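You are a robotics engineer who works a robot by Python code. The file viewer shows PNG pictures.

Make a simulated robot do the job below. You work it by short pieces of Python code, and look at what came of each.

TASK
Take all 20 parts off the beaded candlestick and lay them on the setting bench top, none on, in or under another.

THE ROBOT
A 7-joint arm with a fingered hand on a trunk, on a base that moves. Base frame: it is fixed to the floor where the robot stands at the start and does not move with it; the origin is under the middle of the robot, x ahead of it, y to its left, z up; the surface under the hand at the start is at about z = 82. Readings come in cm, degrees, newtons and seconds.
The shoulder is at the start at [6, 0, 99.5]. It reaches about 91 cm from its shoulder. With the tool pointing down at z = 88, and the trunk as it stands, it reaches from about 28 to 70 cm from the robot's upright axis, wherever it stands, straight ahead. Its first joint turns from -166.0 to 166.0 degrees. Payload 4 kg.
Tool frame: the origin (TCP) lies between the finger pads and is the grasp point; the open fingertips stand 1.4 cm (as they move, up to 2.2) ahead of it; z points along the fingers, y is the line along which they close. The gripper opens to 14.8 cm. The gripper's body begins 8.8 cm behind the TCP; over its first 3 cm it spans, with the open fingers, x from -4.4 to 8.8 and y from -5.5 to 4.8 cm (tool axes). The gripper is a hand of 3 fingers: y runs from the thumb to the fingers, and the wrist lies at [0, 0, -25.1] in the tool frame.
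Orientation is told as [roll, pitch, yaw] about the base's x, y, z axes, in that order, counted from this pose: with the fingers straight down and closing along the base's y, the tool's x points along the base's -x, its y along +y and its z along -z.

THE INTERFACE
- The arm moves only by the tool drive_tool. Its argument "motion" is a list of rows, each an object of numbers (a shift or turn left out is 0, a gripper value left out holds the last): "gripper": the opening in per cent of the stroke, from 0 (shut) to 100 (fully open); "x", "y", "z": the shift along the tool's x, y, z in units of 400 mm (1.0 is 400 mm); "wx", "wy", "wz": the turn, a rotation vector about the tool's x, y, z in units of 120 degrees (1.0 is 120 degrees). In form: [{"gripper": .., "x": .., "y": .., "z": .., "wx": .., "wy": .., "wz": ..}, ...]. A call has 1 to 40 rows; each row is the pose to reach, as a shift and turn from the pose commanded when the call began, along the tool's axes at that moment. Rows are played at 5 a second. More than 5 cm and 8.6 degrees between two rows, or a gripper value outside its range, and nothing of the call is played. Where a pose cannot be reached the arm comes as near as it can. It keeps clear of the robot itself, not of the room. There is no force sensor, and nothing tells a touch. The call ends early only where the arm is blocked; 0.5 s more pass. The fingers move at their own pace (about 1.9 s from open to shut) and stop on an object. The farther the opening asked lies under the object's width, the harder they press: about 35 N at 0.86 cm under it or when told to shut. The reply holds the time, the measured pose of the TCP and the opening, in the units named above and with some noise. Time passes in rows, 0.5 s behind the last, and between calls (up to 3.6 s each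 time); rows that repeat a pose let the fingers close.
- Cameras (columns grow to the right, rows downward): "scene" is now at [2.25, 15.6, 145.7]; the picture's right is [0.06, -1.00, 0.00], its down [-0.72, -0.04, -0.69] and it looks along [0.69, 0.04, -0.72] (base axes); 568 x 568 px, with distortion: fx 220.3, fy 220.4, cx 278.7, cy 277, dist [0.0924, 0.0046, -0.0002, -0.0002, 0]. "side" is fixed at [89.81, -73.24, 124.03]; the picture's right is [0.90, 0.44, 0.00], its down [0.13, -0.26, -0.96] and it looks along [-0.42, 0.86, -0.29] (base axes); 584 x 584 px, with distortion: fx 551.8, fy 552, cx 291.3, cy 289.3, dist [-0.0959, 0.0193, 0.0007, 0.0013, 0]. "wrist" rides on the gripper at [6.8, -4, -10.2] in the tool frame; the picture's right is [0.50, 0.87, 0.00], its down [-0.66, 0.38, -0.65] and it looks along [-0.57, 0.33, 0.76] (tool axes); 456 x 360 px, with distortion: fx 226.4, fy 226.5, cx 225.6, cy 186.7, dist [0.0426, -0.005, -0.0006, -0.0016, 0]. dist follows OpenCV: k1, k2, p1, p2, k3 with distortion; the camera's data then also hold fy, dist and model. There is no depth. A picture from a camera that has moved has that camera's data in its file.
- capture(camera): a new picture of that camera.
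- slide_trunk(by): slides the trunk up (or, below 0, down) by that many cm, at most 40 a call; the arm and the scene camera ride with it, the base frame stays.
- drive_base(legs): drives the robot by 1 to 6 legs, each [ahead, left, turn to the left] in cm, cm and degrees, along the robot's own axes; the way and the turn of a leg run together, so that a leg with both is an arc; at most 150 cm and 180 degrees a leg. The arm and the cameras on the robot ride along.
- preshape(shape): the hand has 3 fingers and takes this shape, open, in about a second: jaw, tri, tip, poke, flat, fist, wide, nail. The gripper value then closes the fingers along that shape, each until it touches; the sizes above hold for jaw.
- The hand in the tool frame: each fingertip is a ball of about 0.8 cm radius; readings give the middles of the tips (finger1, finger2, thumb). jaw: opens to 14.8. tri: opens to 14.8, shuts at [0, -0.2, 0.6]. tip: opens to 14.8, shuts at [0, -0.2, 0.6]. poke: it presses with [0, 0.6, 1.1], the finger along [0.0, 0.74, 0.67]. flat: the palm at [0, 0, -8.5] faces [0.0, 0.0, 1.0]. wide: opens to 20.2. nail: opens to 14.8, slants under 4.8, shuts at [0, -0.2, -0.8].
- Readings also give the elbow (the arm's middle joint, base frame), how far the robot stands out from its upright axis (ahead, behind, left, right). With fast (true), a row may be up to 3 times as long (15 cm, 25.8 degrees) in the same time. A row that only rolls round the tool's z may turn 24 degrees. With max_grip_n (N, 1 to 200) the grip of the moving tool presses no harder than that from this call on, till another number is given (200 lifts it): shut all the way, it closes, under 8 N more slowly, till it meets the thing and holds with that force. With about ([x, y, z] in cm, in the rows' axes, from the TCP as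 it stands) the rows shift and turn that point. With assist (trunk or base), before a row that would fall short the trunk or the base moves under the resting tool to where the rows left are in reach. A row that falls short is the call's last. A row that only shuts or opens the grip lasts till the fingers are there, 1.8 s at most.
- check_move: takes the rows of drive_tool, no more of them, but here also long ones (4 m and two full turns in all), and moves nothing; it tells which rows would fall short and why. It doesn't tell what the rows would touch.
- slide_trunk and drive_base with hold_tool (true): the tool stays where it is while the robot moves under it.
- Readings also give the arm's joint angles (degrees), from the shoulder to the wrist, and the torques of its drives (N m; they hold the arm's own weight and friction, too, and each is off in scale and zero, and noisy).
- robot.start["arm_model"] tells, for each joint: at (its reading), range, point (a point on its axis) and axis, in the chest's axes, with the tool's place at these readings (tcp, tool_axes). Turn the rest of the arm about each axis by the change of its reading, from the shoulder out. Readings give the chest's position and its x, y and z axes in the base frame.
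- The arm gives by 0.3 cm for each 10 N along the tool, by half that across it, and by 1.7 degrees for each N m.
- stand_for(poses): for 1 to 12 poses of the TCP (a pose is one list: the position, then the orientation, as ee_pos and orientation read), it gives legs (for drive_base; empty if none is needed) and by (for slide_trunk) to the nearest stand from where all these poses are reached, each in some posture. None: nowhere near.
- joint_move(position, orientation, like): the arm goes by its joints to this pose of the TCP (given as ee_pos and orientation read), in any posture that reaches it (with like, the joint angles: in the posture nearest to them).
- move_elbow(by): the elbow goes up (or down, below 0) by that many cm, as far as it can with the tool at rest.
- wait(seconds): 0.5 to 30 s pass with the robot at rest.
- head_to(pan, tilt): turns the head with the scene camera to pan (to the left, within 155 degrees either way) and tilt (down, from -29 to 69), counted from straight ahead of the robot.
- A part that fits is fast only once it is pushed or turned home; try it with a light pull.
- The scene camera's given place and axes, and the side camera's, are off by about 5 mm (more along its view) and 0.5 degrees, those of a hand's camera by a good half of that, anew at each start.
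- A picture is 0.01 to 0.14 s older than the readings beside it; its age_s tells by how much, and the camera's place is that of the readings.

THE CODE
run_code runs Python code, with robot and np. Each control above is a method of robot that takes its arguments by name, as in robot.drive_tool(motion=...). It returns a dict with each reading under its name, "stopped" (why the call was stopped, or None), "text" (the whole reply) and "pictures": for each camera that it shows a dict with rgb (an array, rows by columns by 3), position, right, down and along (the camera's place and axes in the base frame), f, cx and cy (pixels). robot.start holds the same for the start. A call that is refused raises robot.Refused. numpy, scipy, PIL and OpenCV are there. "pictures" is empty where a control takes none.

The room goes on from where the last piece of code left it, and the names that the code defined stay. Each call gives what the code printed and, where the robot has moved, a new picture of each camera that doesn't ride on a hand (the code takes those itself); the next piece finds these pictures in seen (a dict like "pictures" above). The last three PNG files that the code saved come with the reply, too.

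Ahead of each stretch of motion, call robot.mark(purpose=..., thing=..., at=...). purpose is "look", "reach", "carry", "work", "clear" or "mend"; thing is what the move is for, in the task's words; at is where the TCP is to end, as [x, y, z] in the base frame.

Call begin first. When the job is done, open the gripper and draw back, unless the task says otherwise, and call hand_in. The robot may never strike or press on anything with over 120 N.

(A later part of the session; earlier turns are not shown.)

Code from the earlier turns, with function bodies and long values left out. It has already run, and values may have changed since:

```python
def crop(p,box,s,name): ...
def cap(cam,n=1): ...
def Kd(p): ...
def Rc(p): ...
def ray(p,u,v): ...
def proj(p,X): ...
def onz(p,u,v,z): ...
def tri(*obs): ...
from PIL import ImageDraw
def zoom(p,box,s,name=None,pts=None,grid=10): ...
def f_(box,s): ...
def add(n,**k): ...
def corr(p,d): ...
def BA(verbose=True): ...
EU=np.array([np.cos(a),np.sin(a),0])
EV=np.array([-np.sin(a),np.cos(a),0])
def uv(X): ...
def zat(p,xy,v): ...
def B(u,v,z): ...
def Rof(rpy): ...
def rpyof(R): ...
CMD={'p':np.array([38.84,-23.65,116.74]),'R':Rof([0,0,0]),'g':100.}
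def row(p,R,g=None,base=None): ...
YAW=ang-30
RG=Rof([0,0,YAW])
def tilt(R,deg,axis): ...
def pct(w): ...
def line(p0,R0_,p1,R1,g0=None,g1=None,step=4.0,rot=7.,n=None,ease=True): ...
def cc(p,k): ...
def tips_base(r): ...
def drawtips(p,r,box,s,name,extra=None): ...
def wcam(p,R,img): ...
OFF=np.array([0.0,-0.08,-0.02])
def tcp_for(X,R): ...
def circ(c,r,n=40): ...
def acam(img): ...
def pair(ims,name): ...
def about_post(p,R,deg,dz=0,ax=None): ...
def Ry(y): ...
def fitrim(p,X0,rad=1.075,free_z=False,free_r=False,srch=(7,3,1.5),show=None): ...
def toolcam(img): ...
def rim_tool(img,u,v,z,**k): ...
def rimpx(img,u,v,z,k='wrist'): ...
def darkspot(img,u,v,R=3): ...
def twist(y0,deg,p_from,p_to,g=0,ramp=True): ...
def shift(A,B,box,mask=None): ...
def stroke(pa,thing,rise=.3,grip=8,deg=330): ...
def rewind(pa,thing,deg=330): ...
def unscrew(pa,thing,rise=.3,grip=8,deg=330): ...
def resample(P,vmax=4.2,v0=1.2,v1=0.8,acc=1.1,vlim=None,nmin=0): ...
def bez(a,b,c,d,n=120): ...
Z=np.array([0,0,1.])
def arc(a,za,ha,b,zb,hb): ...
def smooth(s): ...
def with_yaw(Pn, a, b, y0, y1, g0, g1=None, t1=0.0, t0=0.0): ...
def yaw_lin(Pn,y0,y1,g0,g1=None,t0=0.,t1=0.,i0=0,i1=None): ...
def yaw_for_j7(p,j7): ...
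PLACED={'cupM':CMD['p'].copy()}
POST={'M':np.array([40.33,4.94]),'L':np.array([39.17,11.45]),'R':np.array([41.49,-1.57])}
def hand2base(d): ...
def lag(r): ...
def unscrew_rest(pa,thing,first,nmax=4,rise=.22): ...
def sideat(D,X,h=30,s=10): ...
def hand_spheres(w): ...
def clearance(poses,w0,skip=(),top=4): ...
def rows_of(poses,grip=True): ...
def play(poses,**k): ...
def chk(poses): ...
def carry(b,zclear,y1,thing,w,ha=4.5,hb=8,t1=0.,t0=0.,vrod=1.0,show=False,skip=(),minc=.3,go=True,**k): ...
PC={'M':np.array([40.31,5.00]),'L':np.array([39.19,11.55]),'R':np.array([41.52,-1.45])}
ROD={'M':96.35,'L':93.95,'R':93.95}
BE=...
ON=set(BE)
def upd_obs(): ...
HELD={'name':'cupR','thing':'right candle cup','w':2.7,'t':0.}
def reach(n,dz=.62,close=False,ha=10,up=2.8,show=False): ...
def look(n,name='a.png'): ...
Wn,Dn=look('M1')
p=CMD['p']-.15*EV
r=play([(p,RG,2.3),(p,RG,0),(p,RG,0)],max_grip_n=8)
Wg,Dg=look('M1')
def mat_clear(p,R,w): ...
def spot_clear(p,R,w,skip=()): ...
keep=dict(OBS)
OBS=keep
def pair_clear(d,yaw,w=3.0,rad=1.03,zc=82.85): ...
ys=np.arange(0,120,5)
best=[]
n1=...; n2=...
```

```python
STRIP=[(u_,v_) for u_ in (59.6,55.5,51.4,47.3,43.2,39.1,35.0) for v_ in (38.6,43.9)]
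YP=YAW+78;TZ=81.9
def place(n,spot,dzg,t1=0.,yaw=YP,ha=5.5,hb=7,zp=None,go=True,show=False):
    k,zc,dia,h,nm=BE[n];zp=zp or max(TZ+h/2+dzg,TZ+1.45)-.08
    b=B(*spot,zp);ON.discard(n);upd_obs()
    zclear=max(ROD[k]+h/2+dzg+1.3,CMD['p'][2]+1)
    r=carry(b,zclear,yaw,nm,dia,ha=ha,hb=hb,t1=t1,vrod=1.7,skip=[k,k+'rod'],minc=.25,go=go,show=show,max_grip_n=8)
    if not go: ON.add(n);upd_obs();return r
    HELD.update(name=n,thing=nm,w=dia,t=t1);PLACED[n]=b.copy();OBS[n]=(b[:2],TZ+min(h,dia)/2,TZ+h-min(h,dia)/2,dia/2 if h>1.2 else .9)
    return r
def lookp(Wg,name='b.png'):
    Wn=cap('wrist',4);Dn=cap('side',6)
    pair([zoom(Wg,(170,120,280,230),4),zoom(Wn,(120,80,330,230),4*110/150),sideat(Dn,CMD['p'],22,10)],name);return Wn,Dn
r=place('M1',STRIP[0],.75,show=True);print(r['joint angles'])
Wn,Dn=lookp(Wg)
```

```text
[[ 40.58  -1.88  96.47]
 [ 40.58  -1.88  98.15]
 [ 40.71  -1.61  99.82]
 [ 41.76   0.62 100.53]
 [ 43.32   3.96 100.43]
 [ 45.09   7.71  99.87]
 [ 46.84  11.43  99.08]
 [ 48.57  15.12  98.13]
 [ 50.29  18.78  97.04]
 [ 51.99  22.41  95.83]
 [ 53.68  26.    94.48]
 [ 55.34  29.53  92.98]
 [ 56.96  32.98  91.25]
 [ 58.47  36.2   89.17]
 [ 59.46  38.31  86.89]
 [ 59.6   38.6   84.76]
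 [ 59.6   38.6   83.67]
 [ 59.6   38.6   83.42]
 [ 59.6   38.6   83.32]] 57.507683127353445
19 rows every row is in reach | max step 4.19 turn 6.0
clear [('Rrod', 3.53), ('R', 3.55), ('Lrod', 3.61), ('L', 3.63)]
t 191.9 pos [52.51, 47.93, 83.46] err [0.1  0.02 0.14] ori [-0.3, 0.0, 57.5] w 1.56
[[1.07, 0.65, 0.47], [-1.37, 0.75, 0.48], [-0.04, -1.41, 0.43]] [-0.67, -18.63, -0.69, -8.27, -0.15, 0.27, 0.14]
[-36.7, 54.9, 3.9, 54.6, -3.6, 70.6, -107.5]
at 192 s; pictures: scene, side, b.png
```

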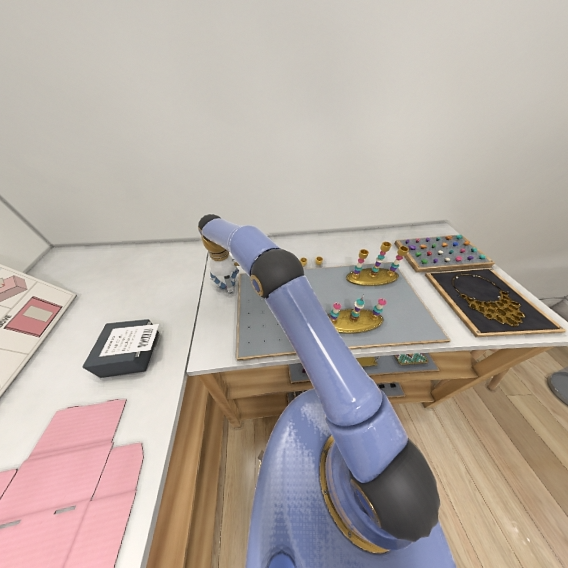

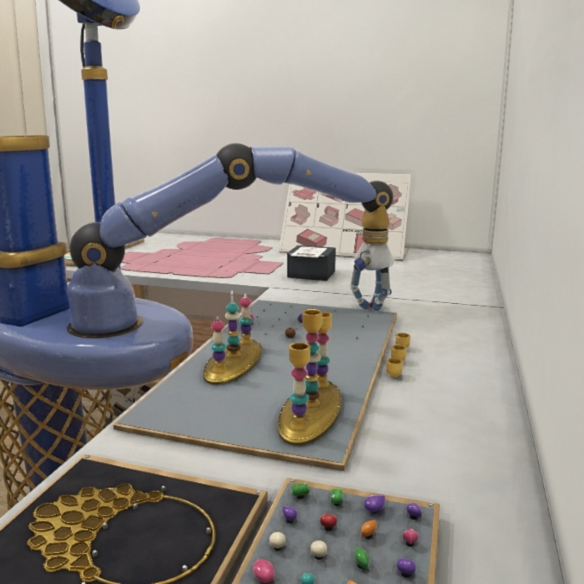

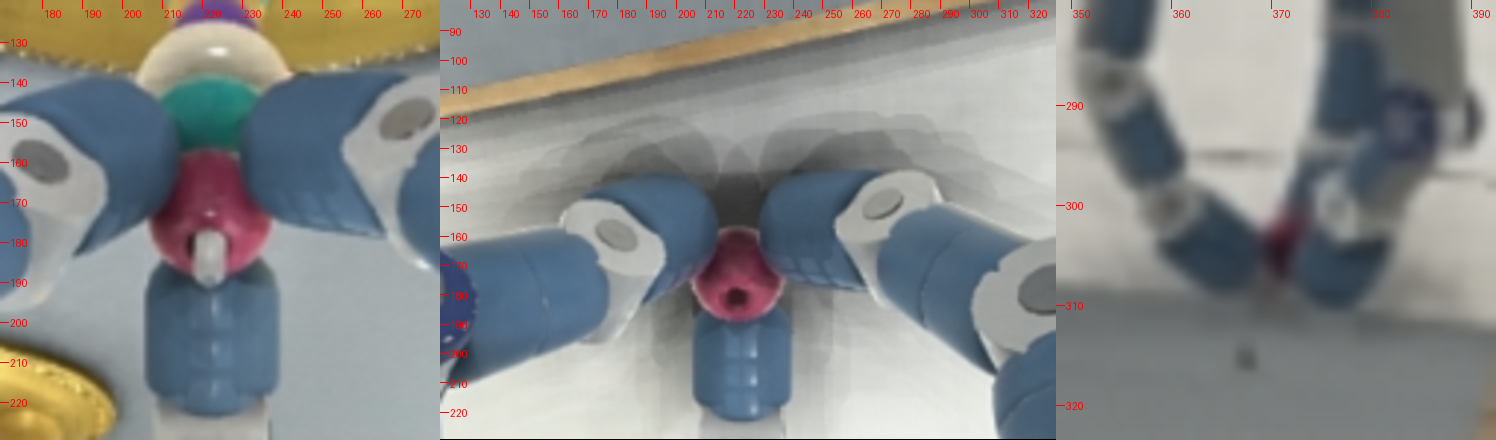

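```python
p=CMD['p']-.2*Z
r=play([(p+.07*Z,CMD['R'],0),(p,CMD['R'],0)]);print(r['fingertips'],r['joint torques'])
W2_=cap('wrist',4);D2_=cap('side',8);print(shift(Dn,D2_,(355,250,395,290)),shift(Wn,W2_,(150,90,300,120)))
robot.mark(purpose='clear',thing='pink round bead',at=p.tolist())
r=play([(p,CMD['R'],2.5)]);print(r['fingertips'],r['joint torques'])
Wn,Dn=lookp(W2_)
```

```text
t 192.8 pos [52.53, 47.93, 83.42] err [0.12 0.02 0.3 ] ori [-0.4, 0.1, 57.6] w 1.6
[[1.07, 0.65, 0.47], [-1.37, 0.75, 0.48], [-0.04, -1.41, 0.43]] [-1.02, -16.45, -0.44, -6.53, 0.0, 0.25, 0.12]
[0.05 0.11] [0.47 0.13]
t 194.0 pos [52.5, 47.95, 83.37] err [0.09 0.04 0.25] ori [-0.3, 0.0, 57.5] w 2.58
[[1.51, 0.75, 0.51], [-1.69, 1.05, 0.48], [0.03, -1.78, 0.52]] [-0.52, -17.17, -0.84, -7.06, -0.26, 0.32, 0.11]
at 194 s; pictures: scene, side, b.png
```

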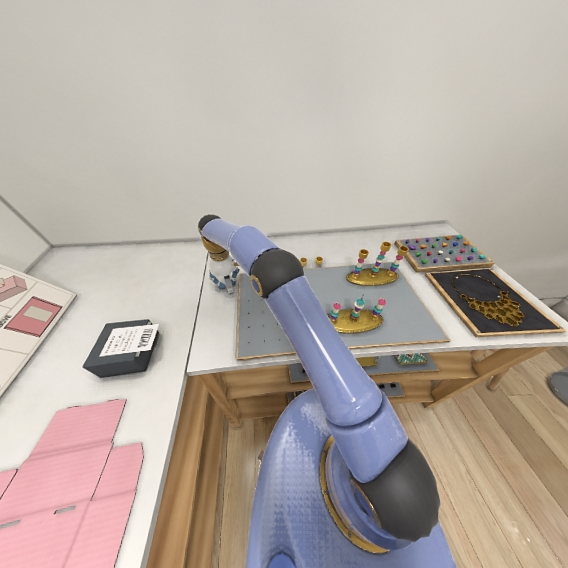

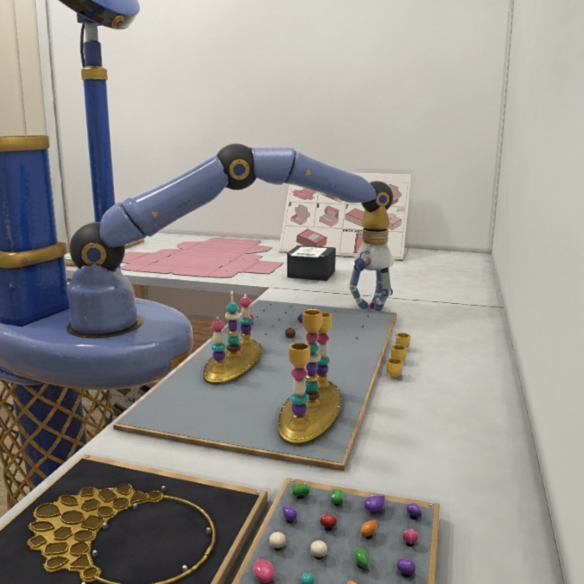

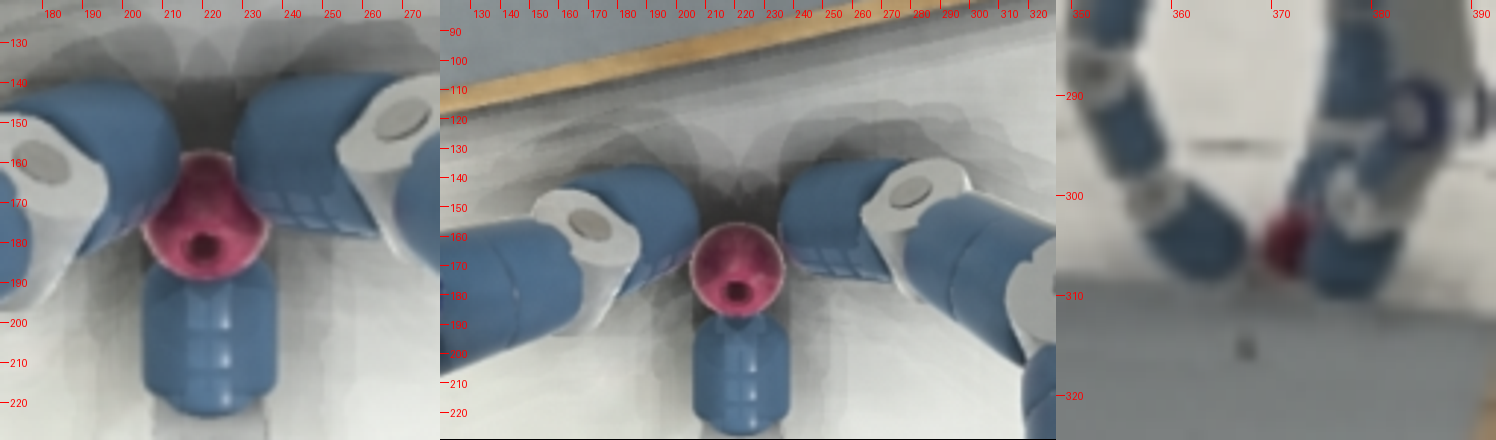

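```python
def reach(n,dz=.6,ha=10,up=2.3,show=False,opened=False,wo=None):
    k,zc,dia,h,nm=BE[n];a=CMD['p'].copy();b=np.r_[PC[k],zc+dz];wr=HELD['w']+.9;wo=wo or dia+1.2
    if abs(wo-wr)<.35: wo=wr=max(wo,wr)
    ztop=ROD[k]+2.6
    P=arc(a,a[2]+up,ha+(3 if k=='R' else 0),b+.25*Z,ztop,5+(5 if k=='R' else 0))
    Pn=resample(P,v0=1.0,v1=.7,vlim=lambda P:np.where((np.linalg.norm(P[:,:2]-b[:2],axis=1)<.01),2.4,9));Pn=np.r_[Pn,[b]]
    i0=2;i1=int(np.sum(np.linalg.norm(Pn[:,:2]-b[:2],axis=1)>.02))
    poses=yaw_lin(Pn,CMD['yaw'],YAW,wr,i0=i0,i1=i1,t0=HELD['t'])
    poses=[(p,R,wr if i<4 else wo) for i,(p,R,g) in enumerate(poses)]
    if show: print(np.array([[*uv(p),p[2]] for p in Pn]))
    ok=chk(poses);c=clearance(poses,wr,skip=[HELD['name'],k,k+'rod']);assert ok and c>.15
    if not opened:
        robot.mark(purpose='clear',thing=HELD['thing'],at=(a+up*Z).tolist())
        play([(a,CMD['R'],wr)]);HELD['Wrel']=cap('wrist',2)
    robot.mark(purpose='reach',thing=nm,at=b.tolist())
    r=play(poses,max_grip_n=8);CMD['yaw']=YAW;HELD['t']=0.;HELD['r']=r
    print(n,'height over centre',round(r['ee_pos'][2]-zc,2),'off post (u,v)',uv(np.r_[np.array(r['ee_pos'][:2])-POST[k],0]))
    return r
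def overview(name='c.png'):
    S=cap('scene',6);zoom(S,(180,235,400,385),5.5,name,grid=0);return S
POST['M']=np.array([40.36,4.91]);PC['M']=np.array([40.40,4.88])
r=reach('M2',opened=True)
Wn,Dn=look('M2');S=overview()
```

```text
18 rows every row is in reach | max step 4.08 turn 6.5
clear [('R', 1.89), ('L', 1.92), ('Rrod', 2.29), ('Lrod', 2.32)]
t 198.1 pos [40.49, 4.76, 93.9] err [ 0.09 -0.12  0.17] ori [0.1, 0.0, -20.3] w 3.32
M2 height over centre 0.77 off post (u,v) [ 0.1  -0.17]
at 198 s; pictures: scene, side, a.png, c.png
```

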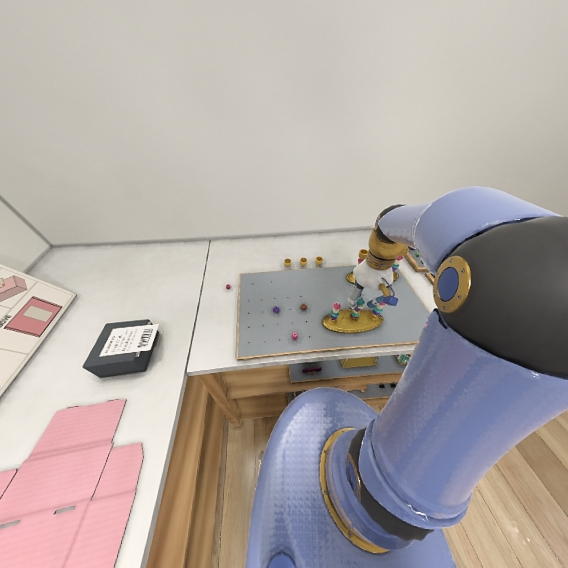

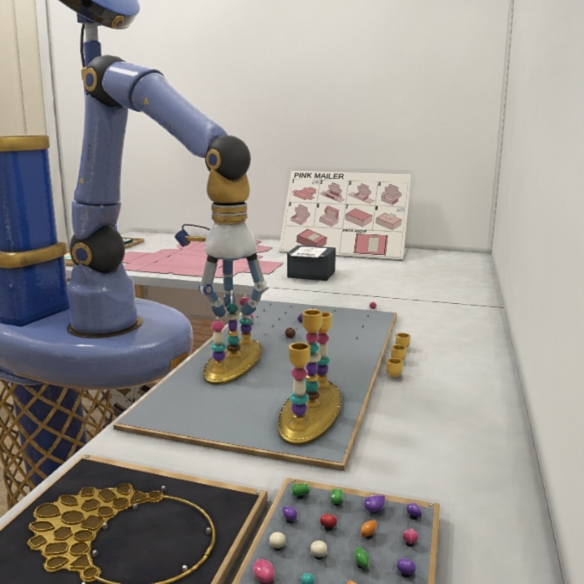

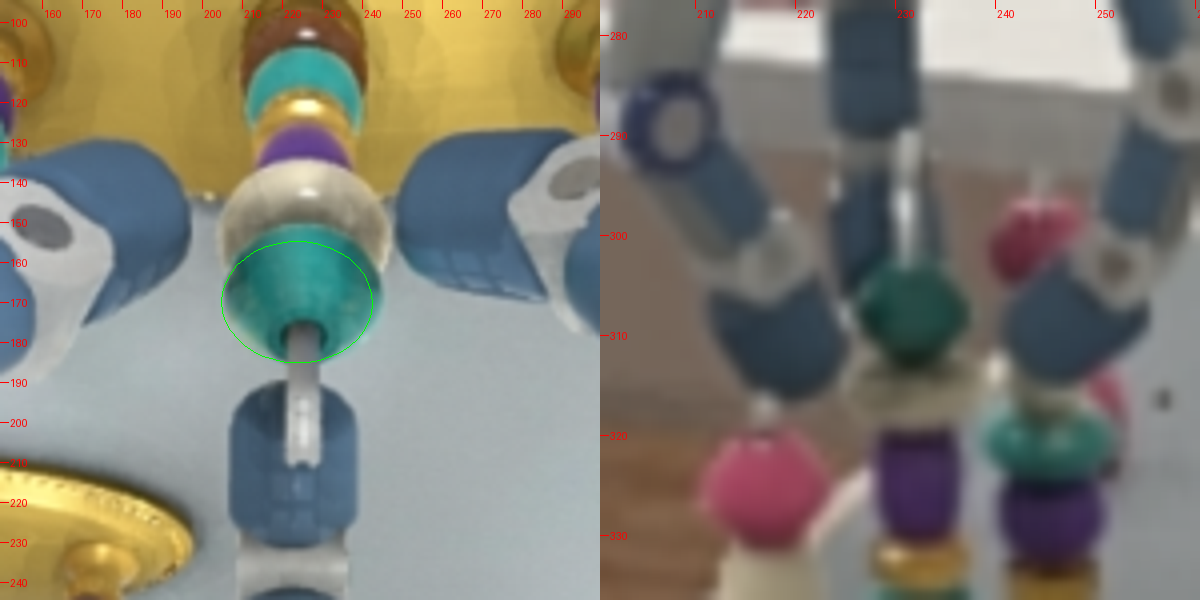

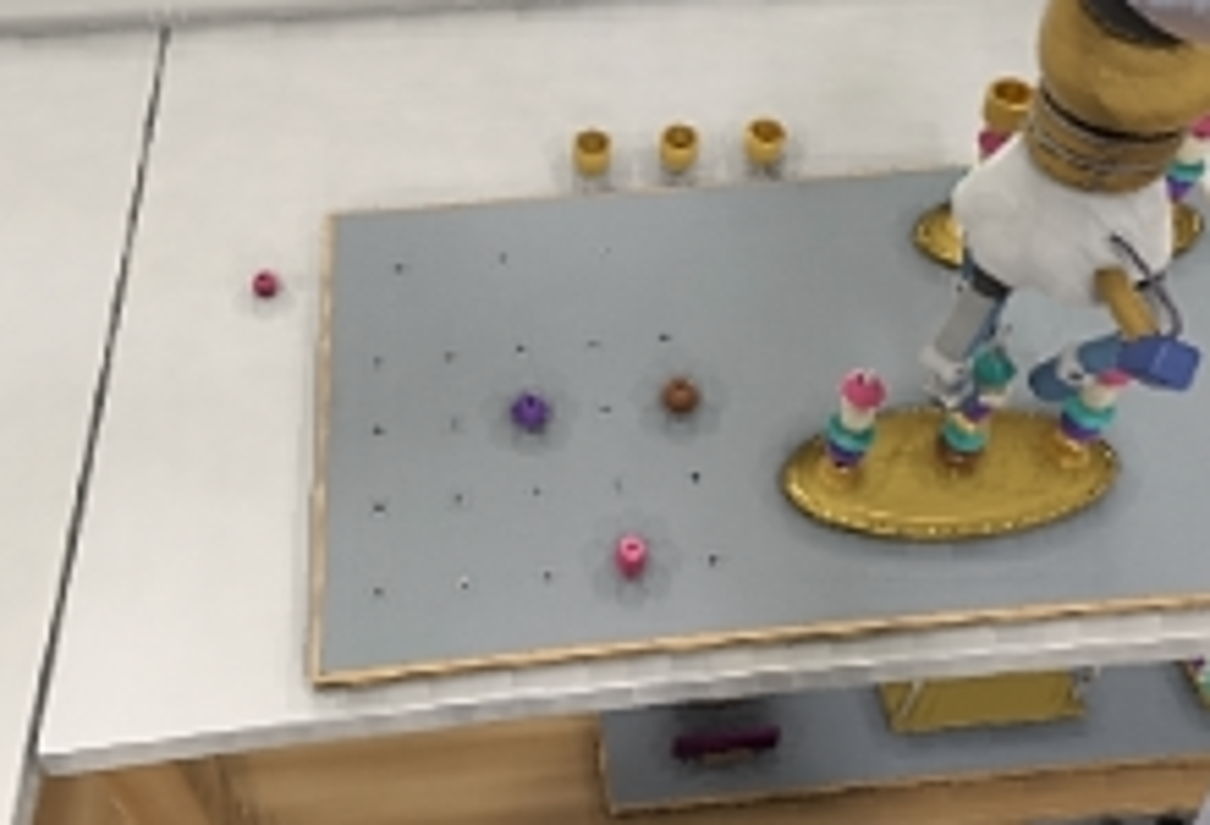

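```python
def close(n,du=0.,dv=0.,dz=0.,tol=.45):
    k,zc,dia,h,nm=BE[n];p=CMD['p']+du*EU+dv*EV+dz*Z;R_=CMD['R']
    r=play([(p,R_,dia+.5),(p,R_,0)],max_grip_n=8);print('held',r['fingertips'],r['joint torques'])
    HELD['Wg']=cap('wrist',3);HELD['rg']=r
    assert abs(r['gripper_width']-dia)<tol,'width'
    return r
def cycle(n,spot,nxt,du=0.,dv=0.,dz=0.,zp=83.33,nk={},**k):
    r0=close(n,du,dv,dz);r=place(n,spot,.65,zp=zp,**k);Wp=cap('wrist',3)
    if abs(r['gripper_width']-r0['gripper_width'])>.35:
        lookp(HELD['Wg']);raise RuntimeError('width changed')
    s=shift(HELD['Wg'],Wp,(205,160,240,195));print('moved in hand',s)
    reach(nxt,**nk)
    pair([zoom(HELD['Wg'],(170,120,280,230),4),zoom(Wp,(170,120,280,230),4),zoom(HELD['Wrel'],(140,80,310,230),4*110/150)],'b.png')
    look(nxt);overview()
PC['M']=PC['M']+(.1*EV-.05*EU)[:2]
cycle('M2',STRIP[1],'M3',du=-.05,dv=.14,zp=83.36)
```

```text
t 199.5 pos [40.42, 5.04, 93.83] err [0.09 0.03 0.1 ] ori [0.1, 0.0, -20.3] w 1.75
held [[1.33, 0.84, 0.57], [-1.34, 0.92, 0.47], [-0.03, -1.59, 0.64]] [-0.53, -8.3, -1.09, -7.56, -0.09, 0.26, 0.06]
21 rows every row is in reach | max step 4.19 turn 5.6
clear [('M1', 2.24), ('L', 2.3), ('R', 2.45), ('Lrod', 2.62)]
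t 204.2 pos [51.53, 53.06, 83.39] err [ 0.   -0.08  0.03] ori [0.1, 0.0, 57.5] w 1.79
[[1.34, 0.69, 0.62], [-1.47, 0.9, 0.53], [-0.03, -1.59, 0.64]] [-0.45, -18.97, -0.51, -7.22, -0.16, 0.37, 0.09]
moved in hand [0.44 0.99]
20 rows every row is in reach | max step 4.0 turn 6.0
clear [('L', 1.28), ('R', 1.41), ('Lrod', 2.0), ('Rrod', 2.14)]
t 205.7 pos [51.55, 53.05, 83.36] err [ 0.02 -0.09  0.  ] ori [0.0, -0.1, 57.4] w 3.34
t 210.0 pos [40.33, 4.9, 92.6] err [-0.   -0.07  0.27] ori [-0.1, -0.1, -20.2] w 3.58
M3 height over centre 0.87 off post (u,v) [-0.03 -0.  ]
at 210 s; pictures: scene, side, b.png, a.png, c.png
```

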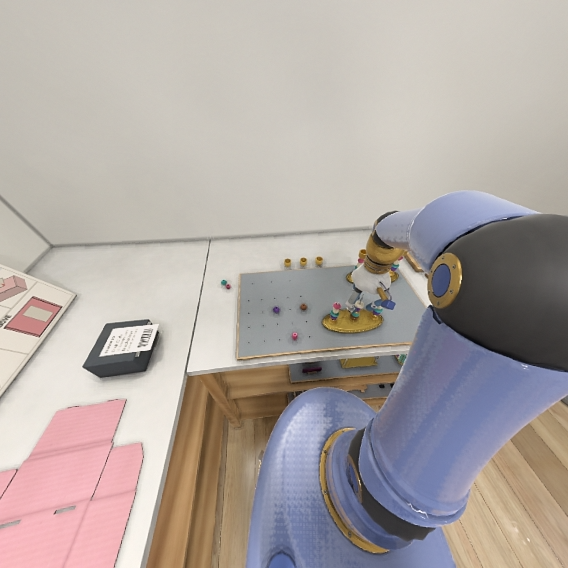

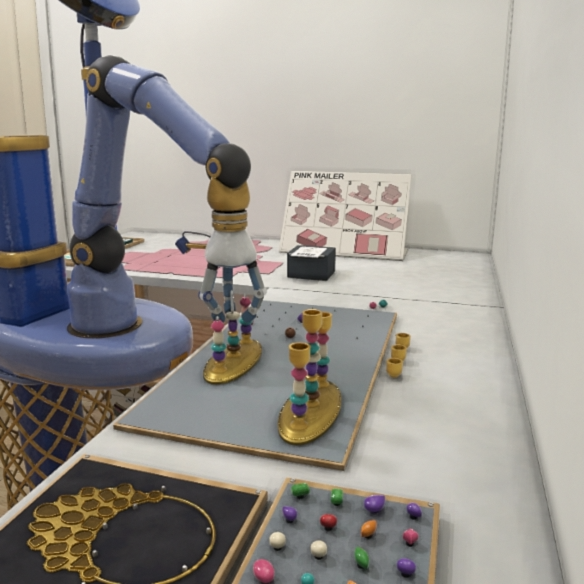

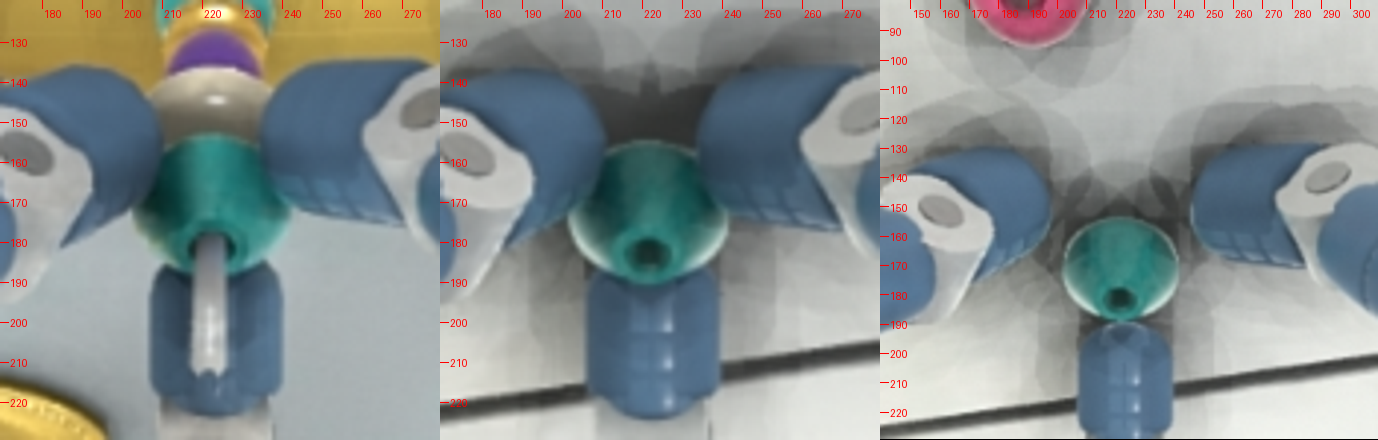

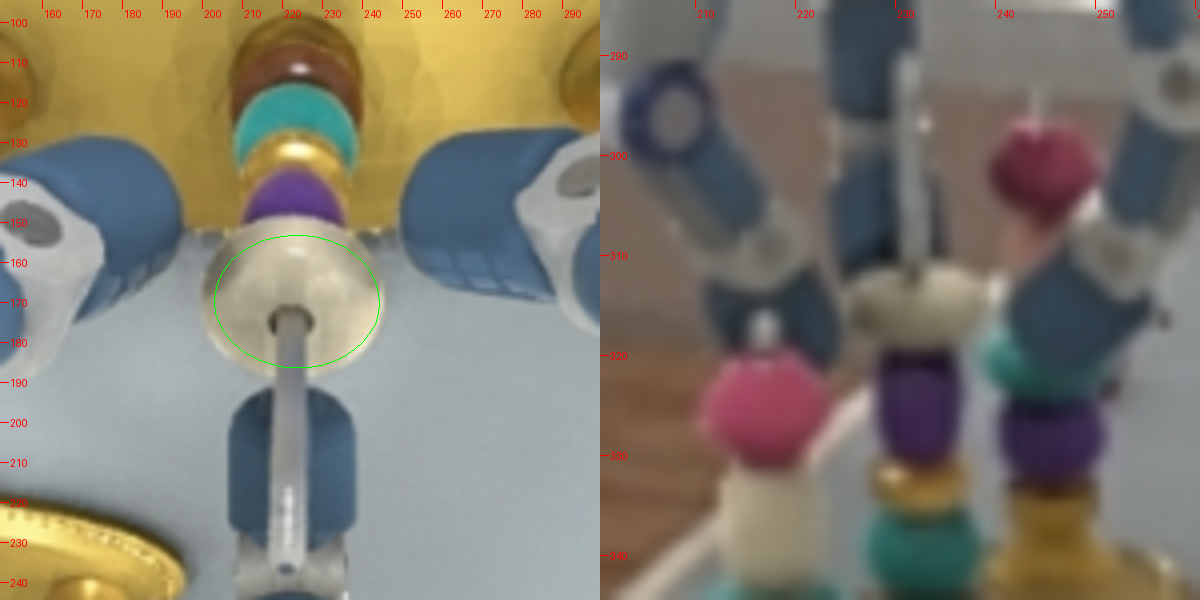

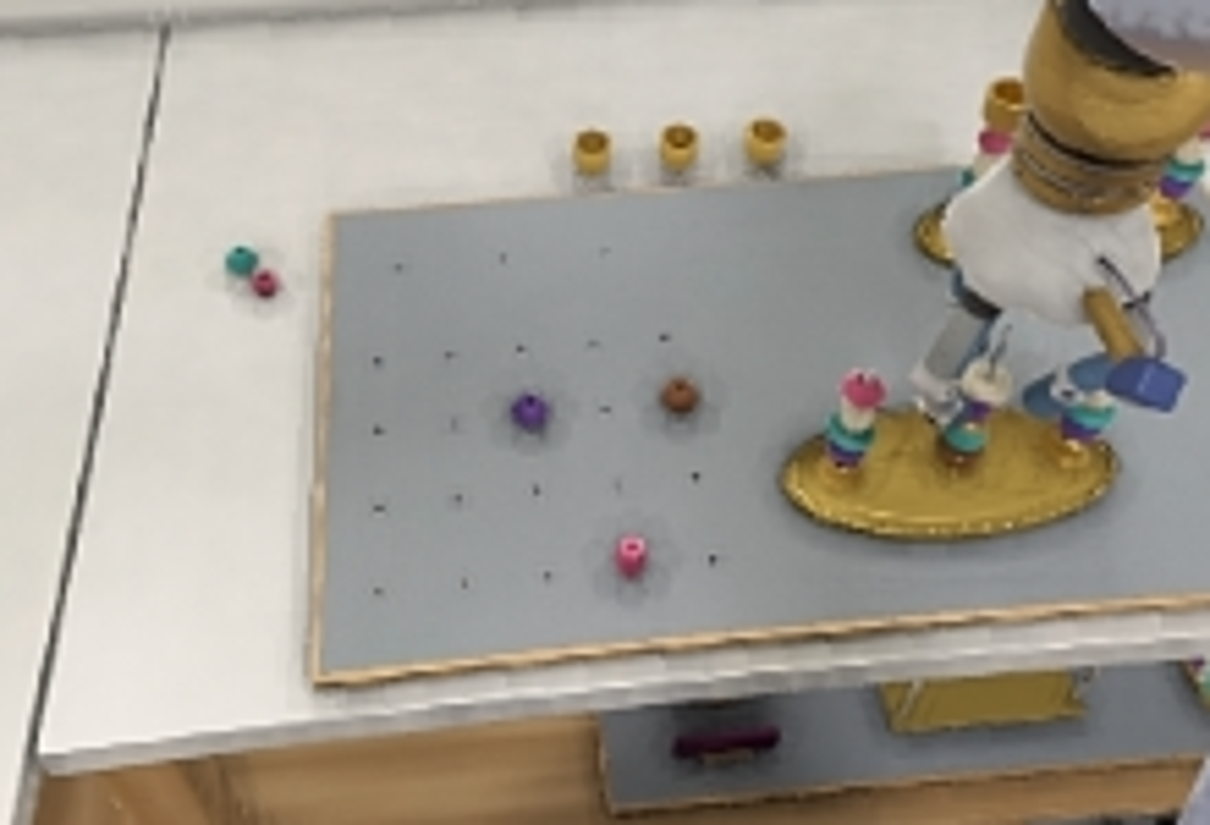

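```python
S=cap('scene',12);Dn=cap('side',12);Sc=cc(S,'scene');Dc=cc(Dn,'side')
pts=[B(59.6,38.6,82.7),B(59.6,43.9,82.8)]
pair([zoom(S,(200,265,250,305),12,pts=proj(Sc,pts)),zoom(Dn,(355,285,405,325),12,pts=proj(Dc,pts))],'a.png')
for s_,d_ in [((227.7,286.2),(372.8,305.3)),((223.3,282),(382.8,303.6))]:
    X,e=tri((Sc,*s_),(Dc,*d_));print(uv(X),X[2],e)
```

```text
[59.88 38.82] 82.60223302590566 [0.0, 0.0]
[62.06 40.54] 82.70864150645167 [0.02, 0.02]
at 210 s; pictures: a.png
```

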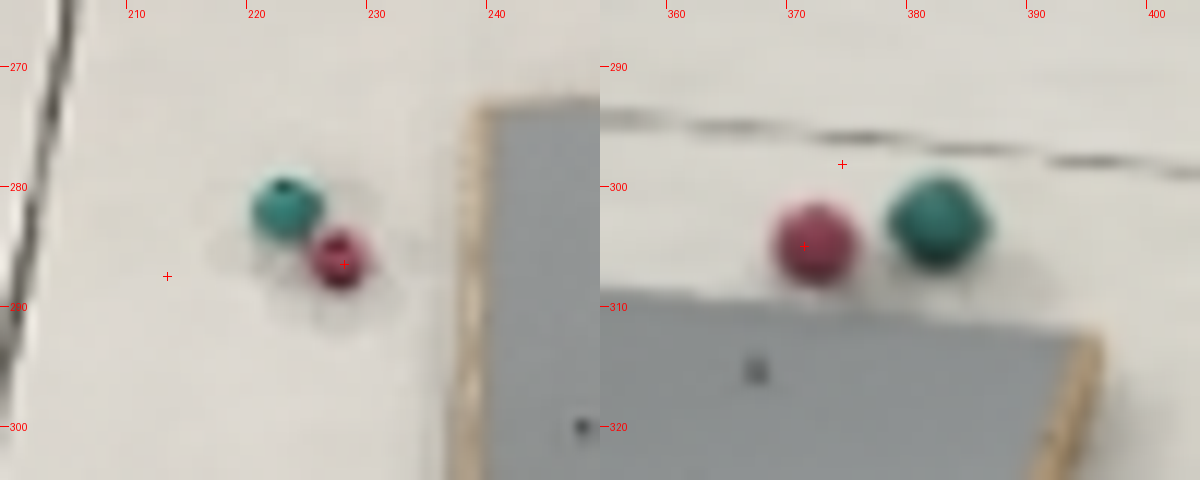

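```python
OBS['M2']=(B(62.06,40.54,0)[:2],82.8,82.8,1.1);OBS['M1']=(B(59.85,38.8,0)[:2],82.7,82.7,.85)
for n in ('M3','M7','L3','R3'): BE[n]=(BE[n][0],BE[n][1],2.45,*BE[n][3:])
def reach(n,dz=.58,ha=9,up=3.2,show=False,opened=False,wo=None,wr=None,go=True):
    k,zc,dia,h,nm=BE[n];a=CMD['p'].copy();b=np.r_[PC[k],zc+dz];wr=wr or HELD['w']+1.1;wo=wo or dia+1.2
    if abs(wo-wr)<.35: wo=wr=max(wo,wr)
    ztop=ROD[k]+2.6
    P=arc(a,a[2]+up,ha+(3 if k=='R' else 0),b+.25*Z,ztop,5+(5 if k=='R' else 0))
    def vl(P): return np.where(np.linalg.norm(P[:,:2]-b[:2],axis=1)<.01,2.4,np.where(P[:,2]<a[2]+2.3,.8,9))
    Pn=resample(P,v0=.5,v1=.7,vlim=vl);Pn=np.r_[Pn,[b]]
    i0=int(np.sum(Pn[:6,2]<a[2]+up+.3));i1=int(np.argmax(np.linalg.norm(Pn[:,:2]-b[:2],axis=1)<.02))
    poses=yaw_lin(Pn,CMD['yaw'],YAW,wr,i0=i0,i1=i1,t0=HELD['t'])
    poses=[(p,R,wr if i<i0+2 else wo) for i,(p,R,g) in enumerate(poses)]
    if show: print(np.array([[*uv(p),p[2]] for p in Pn]))
    ok=chk(poses);c=clearance(poses,wr,skip=[HELD['name'],k,k+'rod']);assert ok and c>.15
    if not opened:
        robot.mark(purpose='clear',thing=HELD['thing'],at=(a+up*Z).tolist())
        play([(a,CMD['R'],wr)]);HELD['Wrel']=cap('wrist',2)
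    robot.mark(purpose='reach',thing=nm,at=b.tolist())
    r=play(poses,max_grip_n=8);CMD['yaw']=YAW;HELD['t']=0.;HELD['r']=r
    print(n,'height over centre',round(r['ee_pos'][2]-zc,2),'off post (u,v)',uv(np.r_[np.array(r['ee_pos'][:2])-POST[k],0]))
    return r
print(mat_clear(B(69.4,21.8,83.43),tilt(RG,-6,EV),3.6),spot_clear(B(69.4,21.8,83.43),tilt(RG,-6,EV),3.6))
r0=close('M3',tol=.5)
r=place('M3',(69.4,21.8),.65,zp=83.45,t1=6,yaw=YAW);print(r['joint angles'])
Wn,Dn=lookp(HELD['Wg'])
```

```text
0.45822980129311275 0.38046915285645255
t 211.9 pos [40.38, 4.9, 92.6] err [ 0.05 -0.07  0.27] ori [-0.1, -0.1, -20.3] w 2.22
held [[1.57, 0.89, 0.51], [-1.5, 0.93, 0.46], [0.02, -1.81, 0.68]] [-0.82, -8.49, -1.07, -7.19, -0.1, 0.34, 0.07]
19 rows every row is in reach | max step 4.17 turn 0.5
clear [('cupM', 0.58), ('L', 1.62), ('R', 1.74), ('Lrod', 2.21)]
t 216.7 pos [64.81, 33.09, 83.61] err [-0.04  0.13  0.16] ori [3.0, -5.2, -20.7] w 2.2
[[1.57, 0.89, 0.51], [-1.5, 0.93, 0.46], [-0.02, -1.81, 0.45]] [-0.77, -17.19, -1.37, -6.77, -0.03, 0.18, 0.09]
[-25.7, 57.6, -10.3, 49.8, 8.1, 67.3, -51.7]
at 217 s; pictures: scene, side, b.png
```

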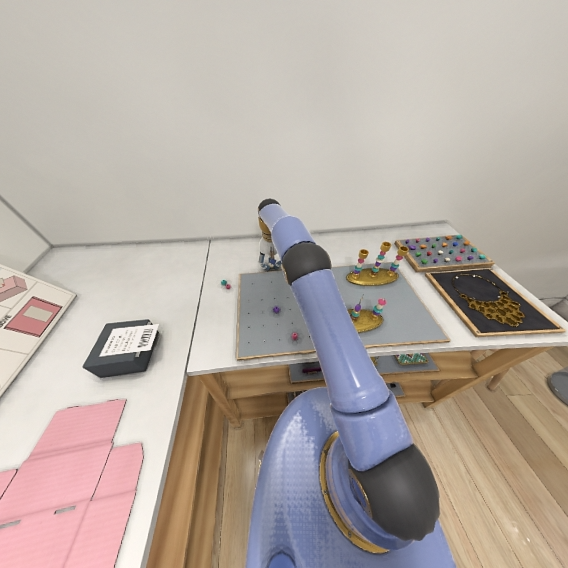

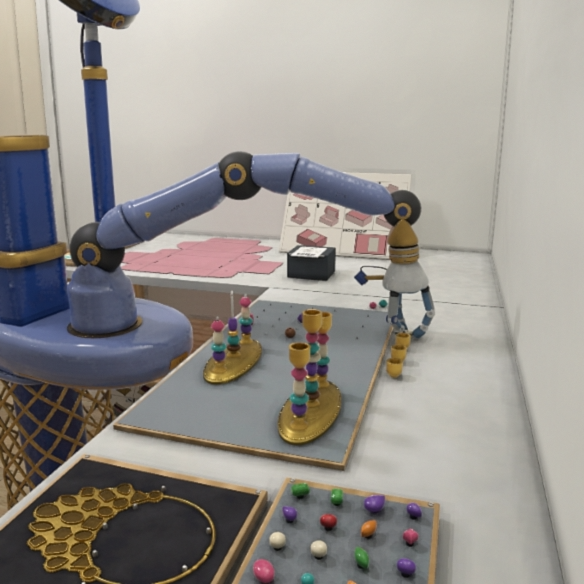

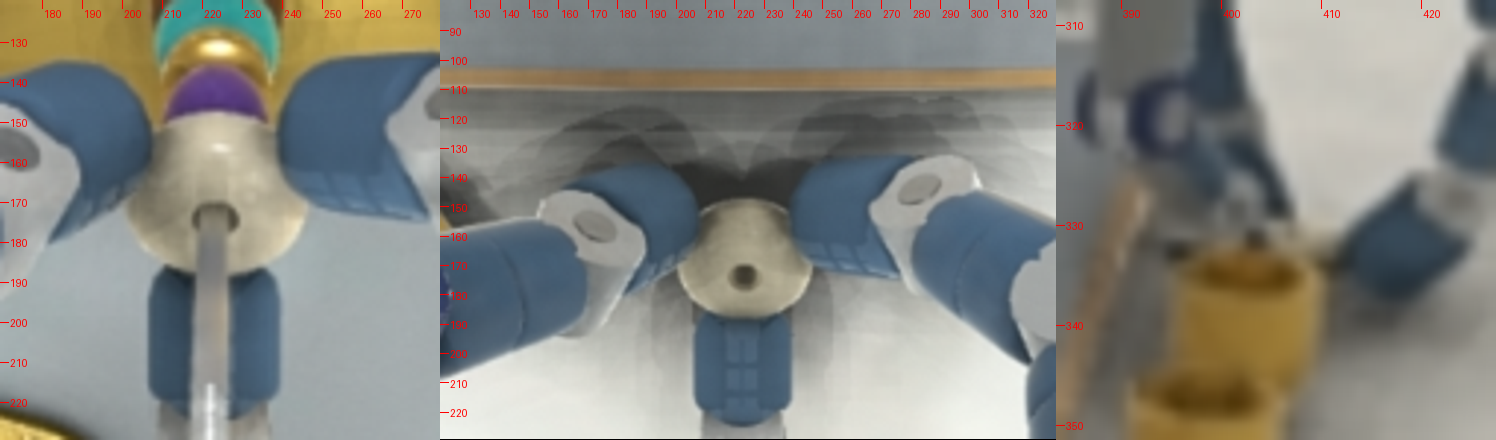

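```python
r=reach('M4',wr=3.25,dz=.5,show=True)
zoom(HELD['Wrel'],(140,80,310,230),3,'b.png');look('M4');S=overview()
```

```text
[[ 69.4   21.8   84.19]
 [ 69.4   21.8   84.98]
 [ 69.4   21.8   85.78]
 [ 69.36  21.77  87.24]
 [ 68.49  21.06  89.48]
 [ 66.42  19.36  91.86]
 [ 63.65  17.1   93.92]
 [ 60.73  14.71  95.59]
 [ 57.72  12.25  96.99]
 [ 54.66   9.74  98.17]
 [ 51.55   7.2   99.15]
 [ 48.41   4.63  99.92]
 [ 45.24   2.03 100.39]
 [ 42.27  -0.4  100.33]
 [ 40.6   -1.76  98.91]
 [ 40.6   -1.76  96.55]
 [ 40.6   -1.76  94.19]
 [ 40.6   -1.76  92.  ]
 [ 40.6   -1.76  90.78]
 [ 40.6   -1.76  90.53]]
20 rows every row is in reach | max step 4.13 turn 0.5
clear [('cupM', 0.47), ('L', 1.05), ('R', 1.18), ('Lrod', 1.83)]
t 218.2 pos [64.8, 33.11, 83.61] err [-0.05  0.15  0.16] ori [3.0, -5.2, -20.7] w 3.46
t 222.6 pos [40.36, 5.0, 90.47] err [ 0.03  0.03 -0.06] ori [0.2, 0.2, -20.3] w 2.6
M4 height over centre 0.44 off post (u,v) [0.01 0.09]
at 223 s; pictures: scene, side, b.png, a.png, c.png
```

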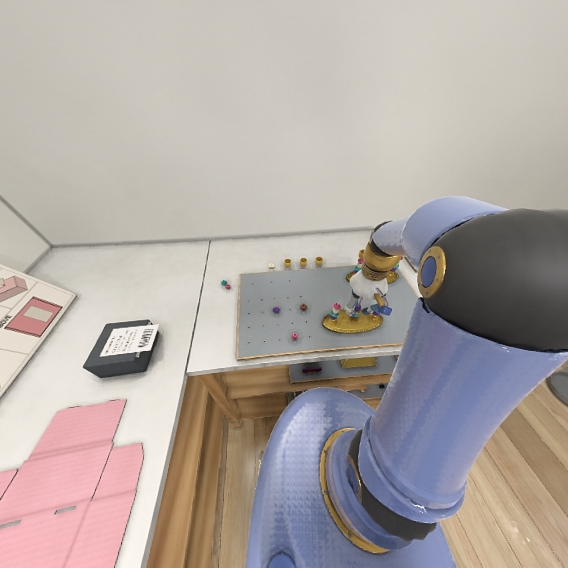

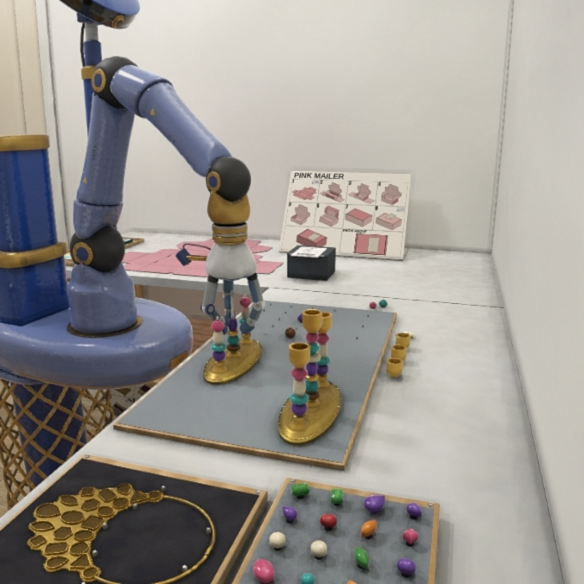

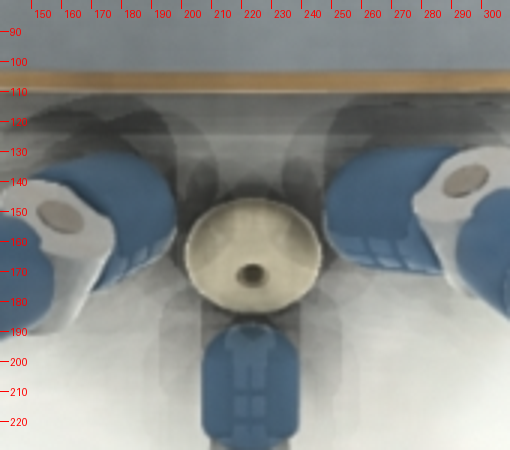

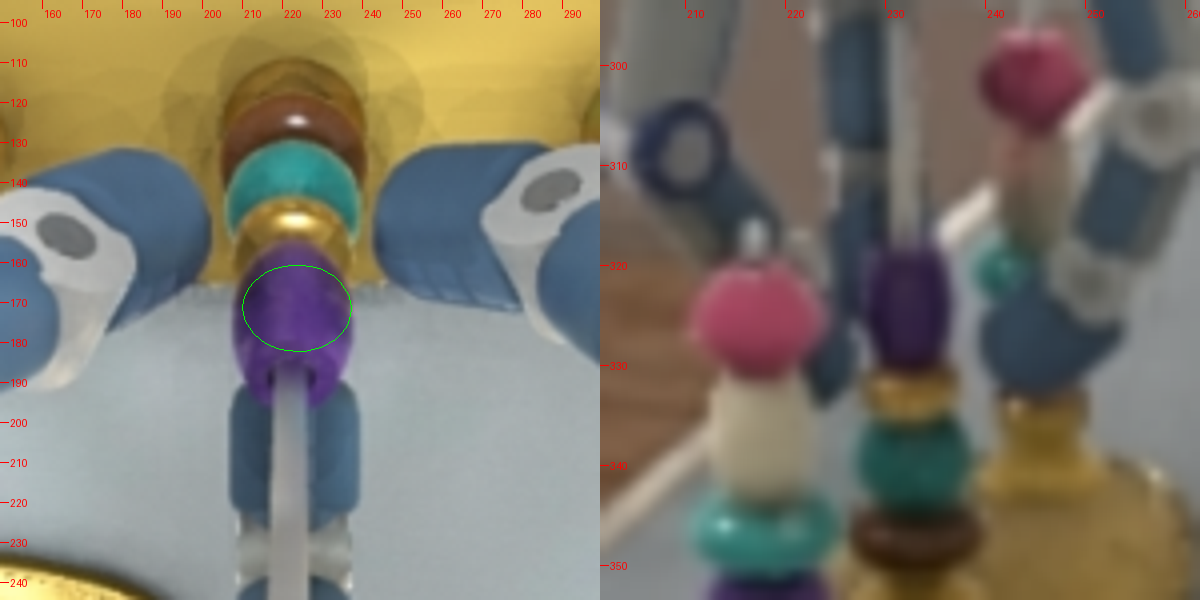

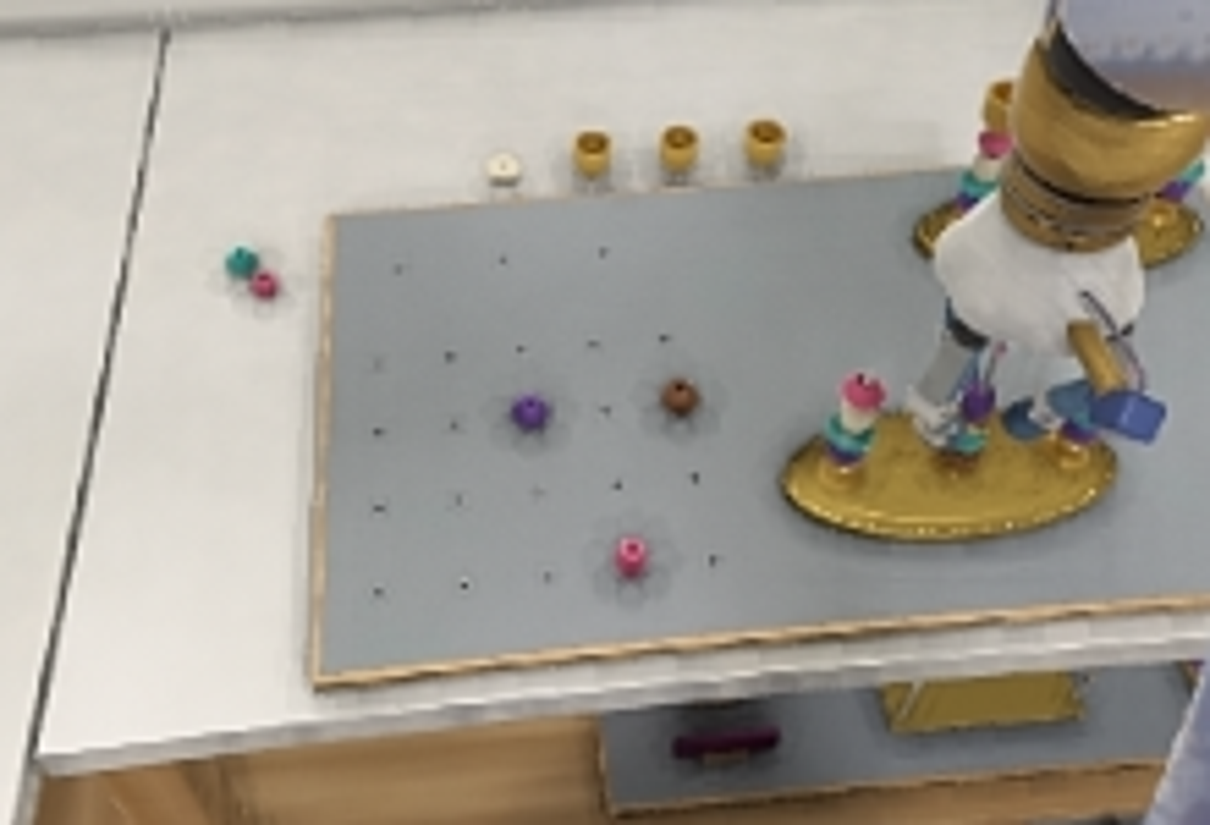

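```python
def cycle(n,spot,nxt,du=0.,dv=0.,dz=0.,zadd=0.,nk={},tol=.5,**k):
    r0=close(n,du,dv,dz,tol);_,zc,dia,h,_=BE[n]
    zp=max(83.35,81.92+r0['ee_pos'][2]-(zc-h/2)-.2)+zadd;print('zp',round(zp,2))
    r=place(n,spot,.65,zp=zp,**k);Wp=cap('wrist',3)
    if abs(r['gripper_width']-r0['gripper_width'])>.35:
        lookp(HELD['Wg']);raise RuntimeError('width changed')
    s=shift(HELD['Wg'],Wp,(205,160,240,195));print('moved in hand',s)
    if nxt is None:
        lookp(HELD['Wg']);return
    reach(nxt,**nk)
    pair([zoom(HELD['Wg'],(170,120,280,230),4),zoom(Wp,(170,120,280,230),4),zoom(HELD['Wrel'],(140,80,310,230),4*110/150)],'b.png')
    look(nxt);overview()
cycle('M4',STRIP[2],'M5',dz=.22,nk=dict(dz=.55))
```

```text
t 223.9 pos [40.3, 4.92, 90.81] err [-0.03 -0.05  0.06] ori [0.2, 0.2, -20.3] w 1.35
held [[1.2, 0.69, 0.48], [-1.24, 0.75, 0.52], [-0.04, -1.35, 0.51]] [-0.72, -8.5, -1.31, -7.07, -0.08, 0.32, 0.09]
zp 83.65
22 rows every row is in reach | max step 4.09 turn 6.0
clear [('L', 1.39), ('M1', 1.42), ('R', 1.51), ('Lrod', 1.99)]
t 228.5 pos [48.31, 47.31, 83.67] err [-0.05  0.07  0.02] ori [0.3, 0.1, 57.6] w 1.38
[[1.2, 0.69, 0.48], [-1.22, 0.61, 0.5], [0.0, -1.28, 0.47]] [-0.83, -18.19, -0.42, -7.68, -0.17, 0.25, 0.15]
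moved in hand [-0.55  1.87]
22 rows every row is in reach | max step 4.12 turn 6.0
clear [('L', 0.84), ('R', 0.99), ('M1', 1.4), ('Lrod', 1.75)]
t 229.9 pos [48.31, 47.3, 83.7] err [-0.05  0.06  0.05] ori [0.3, 0.1, 57.6] w 2.88
t 234.6 pos [40.23, 4.98, 89.09] err [-0.1   0.01  0.07] ori [0.0, 0.1, -20.6] w 2.91
M5 height over centre 0.62 off post (u,v) [-0.12  0.09]
at 235 s; pictures: scene, side, b.png, a.png, c.png
```

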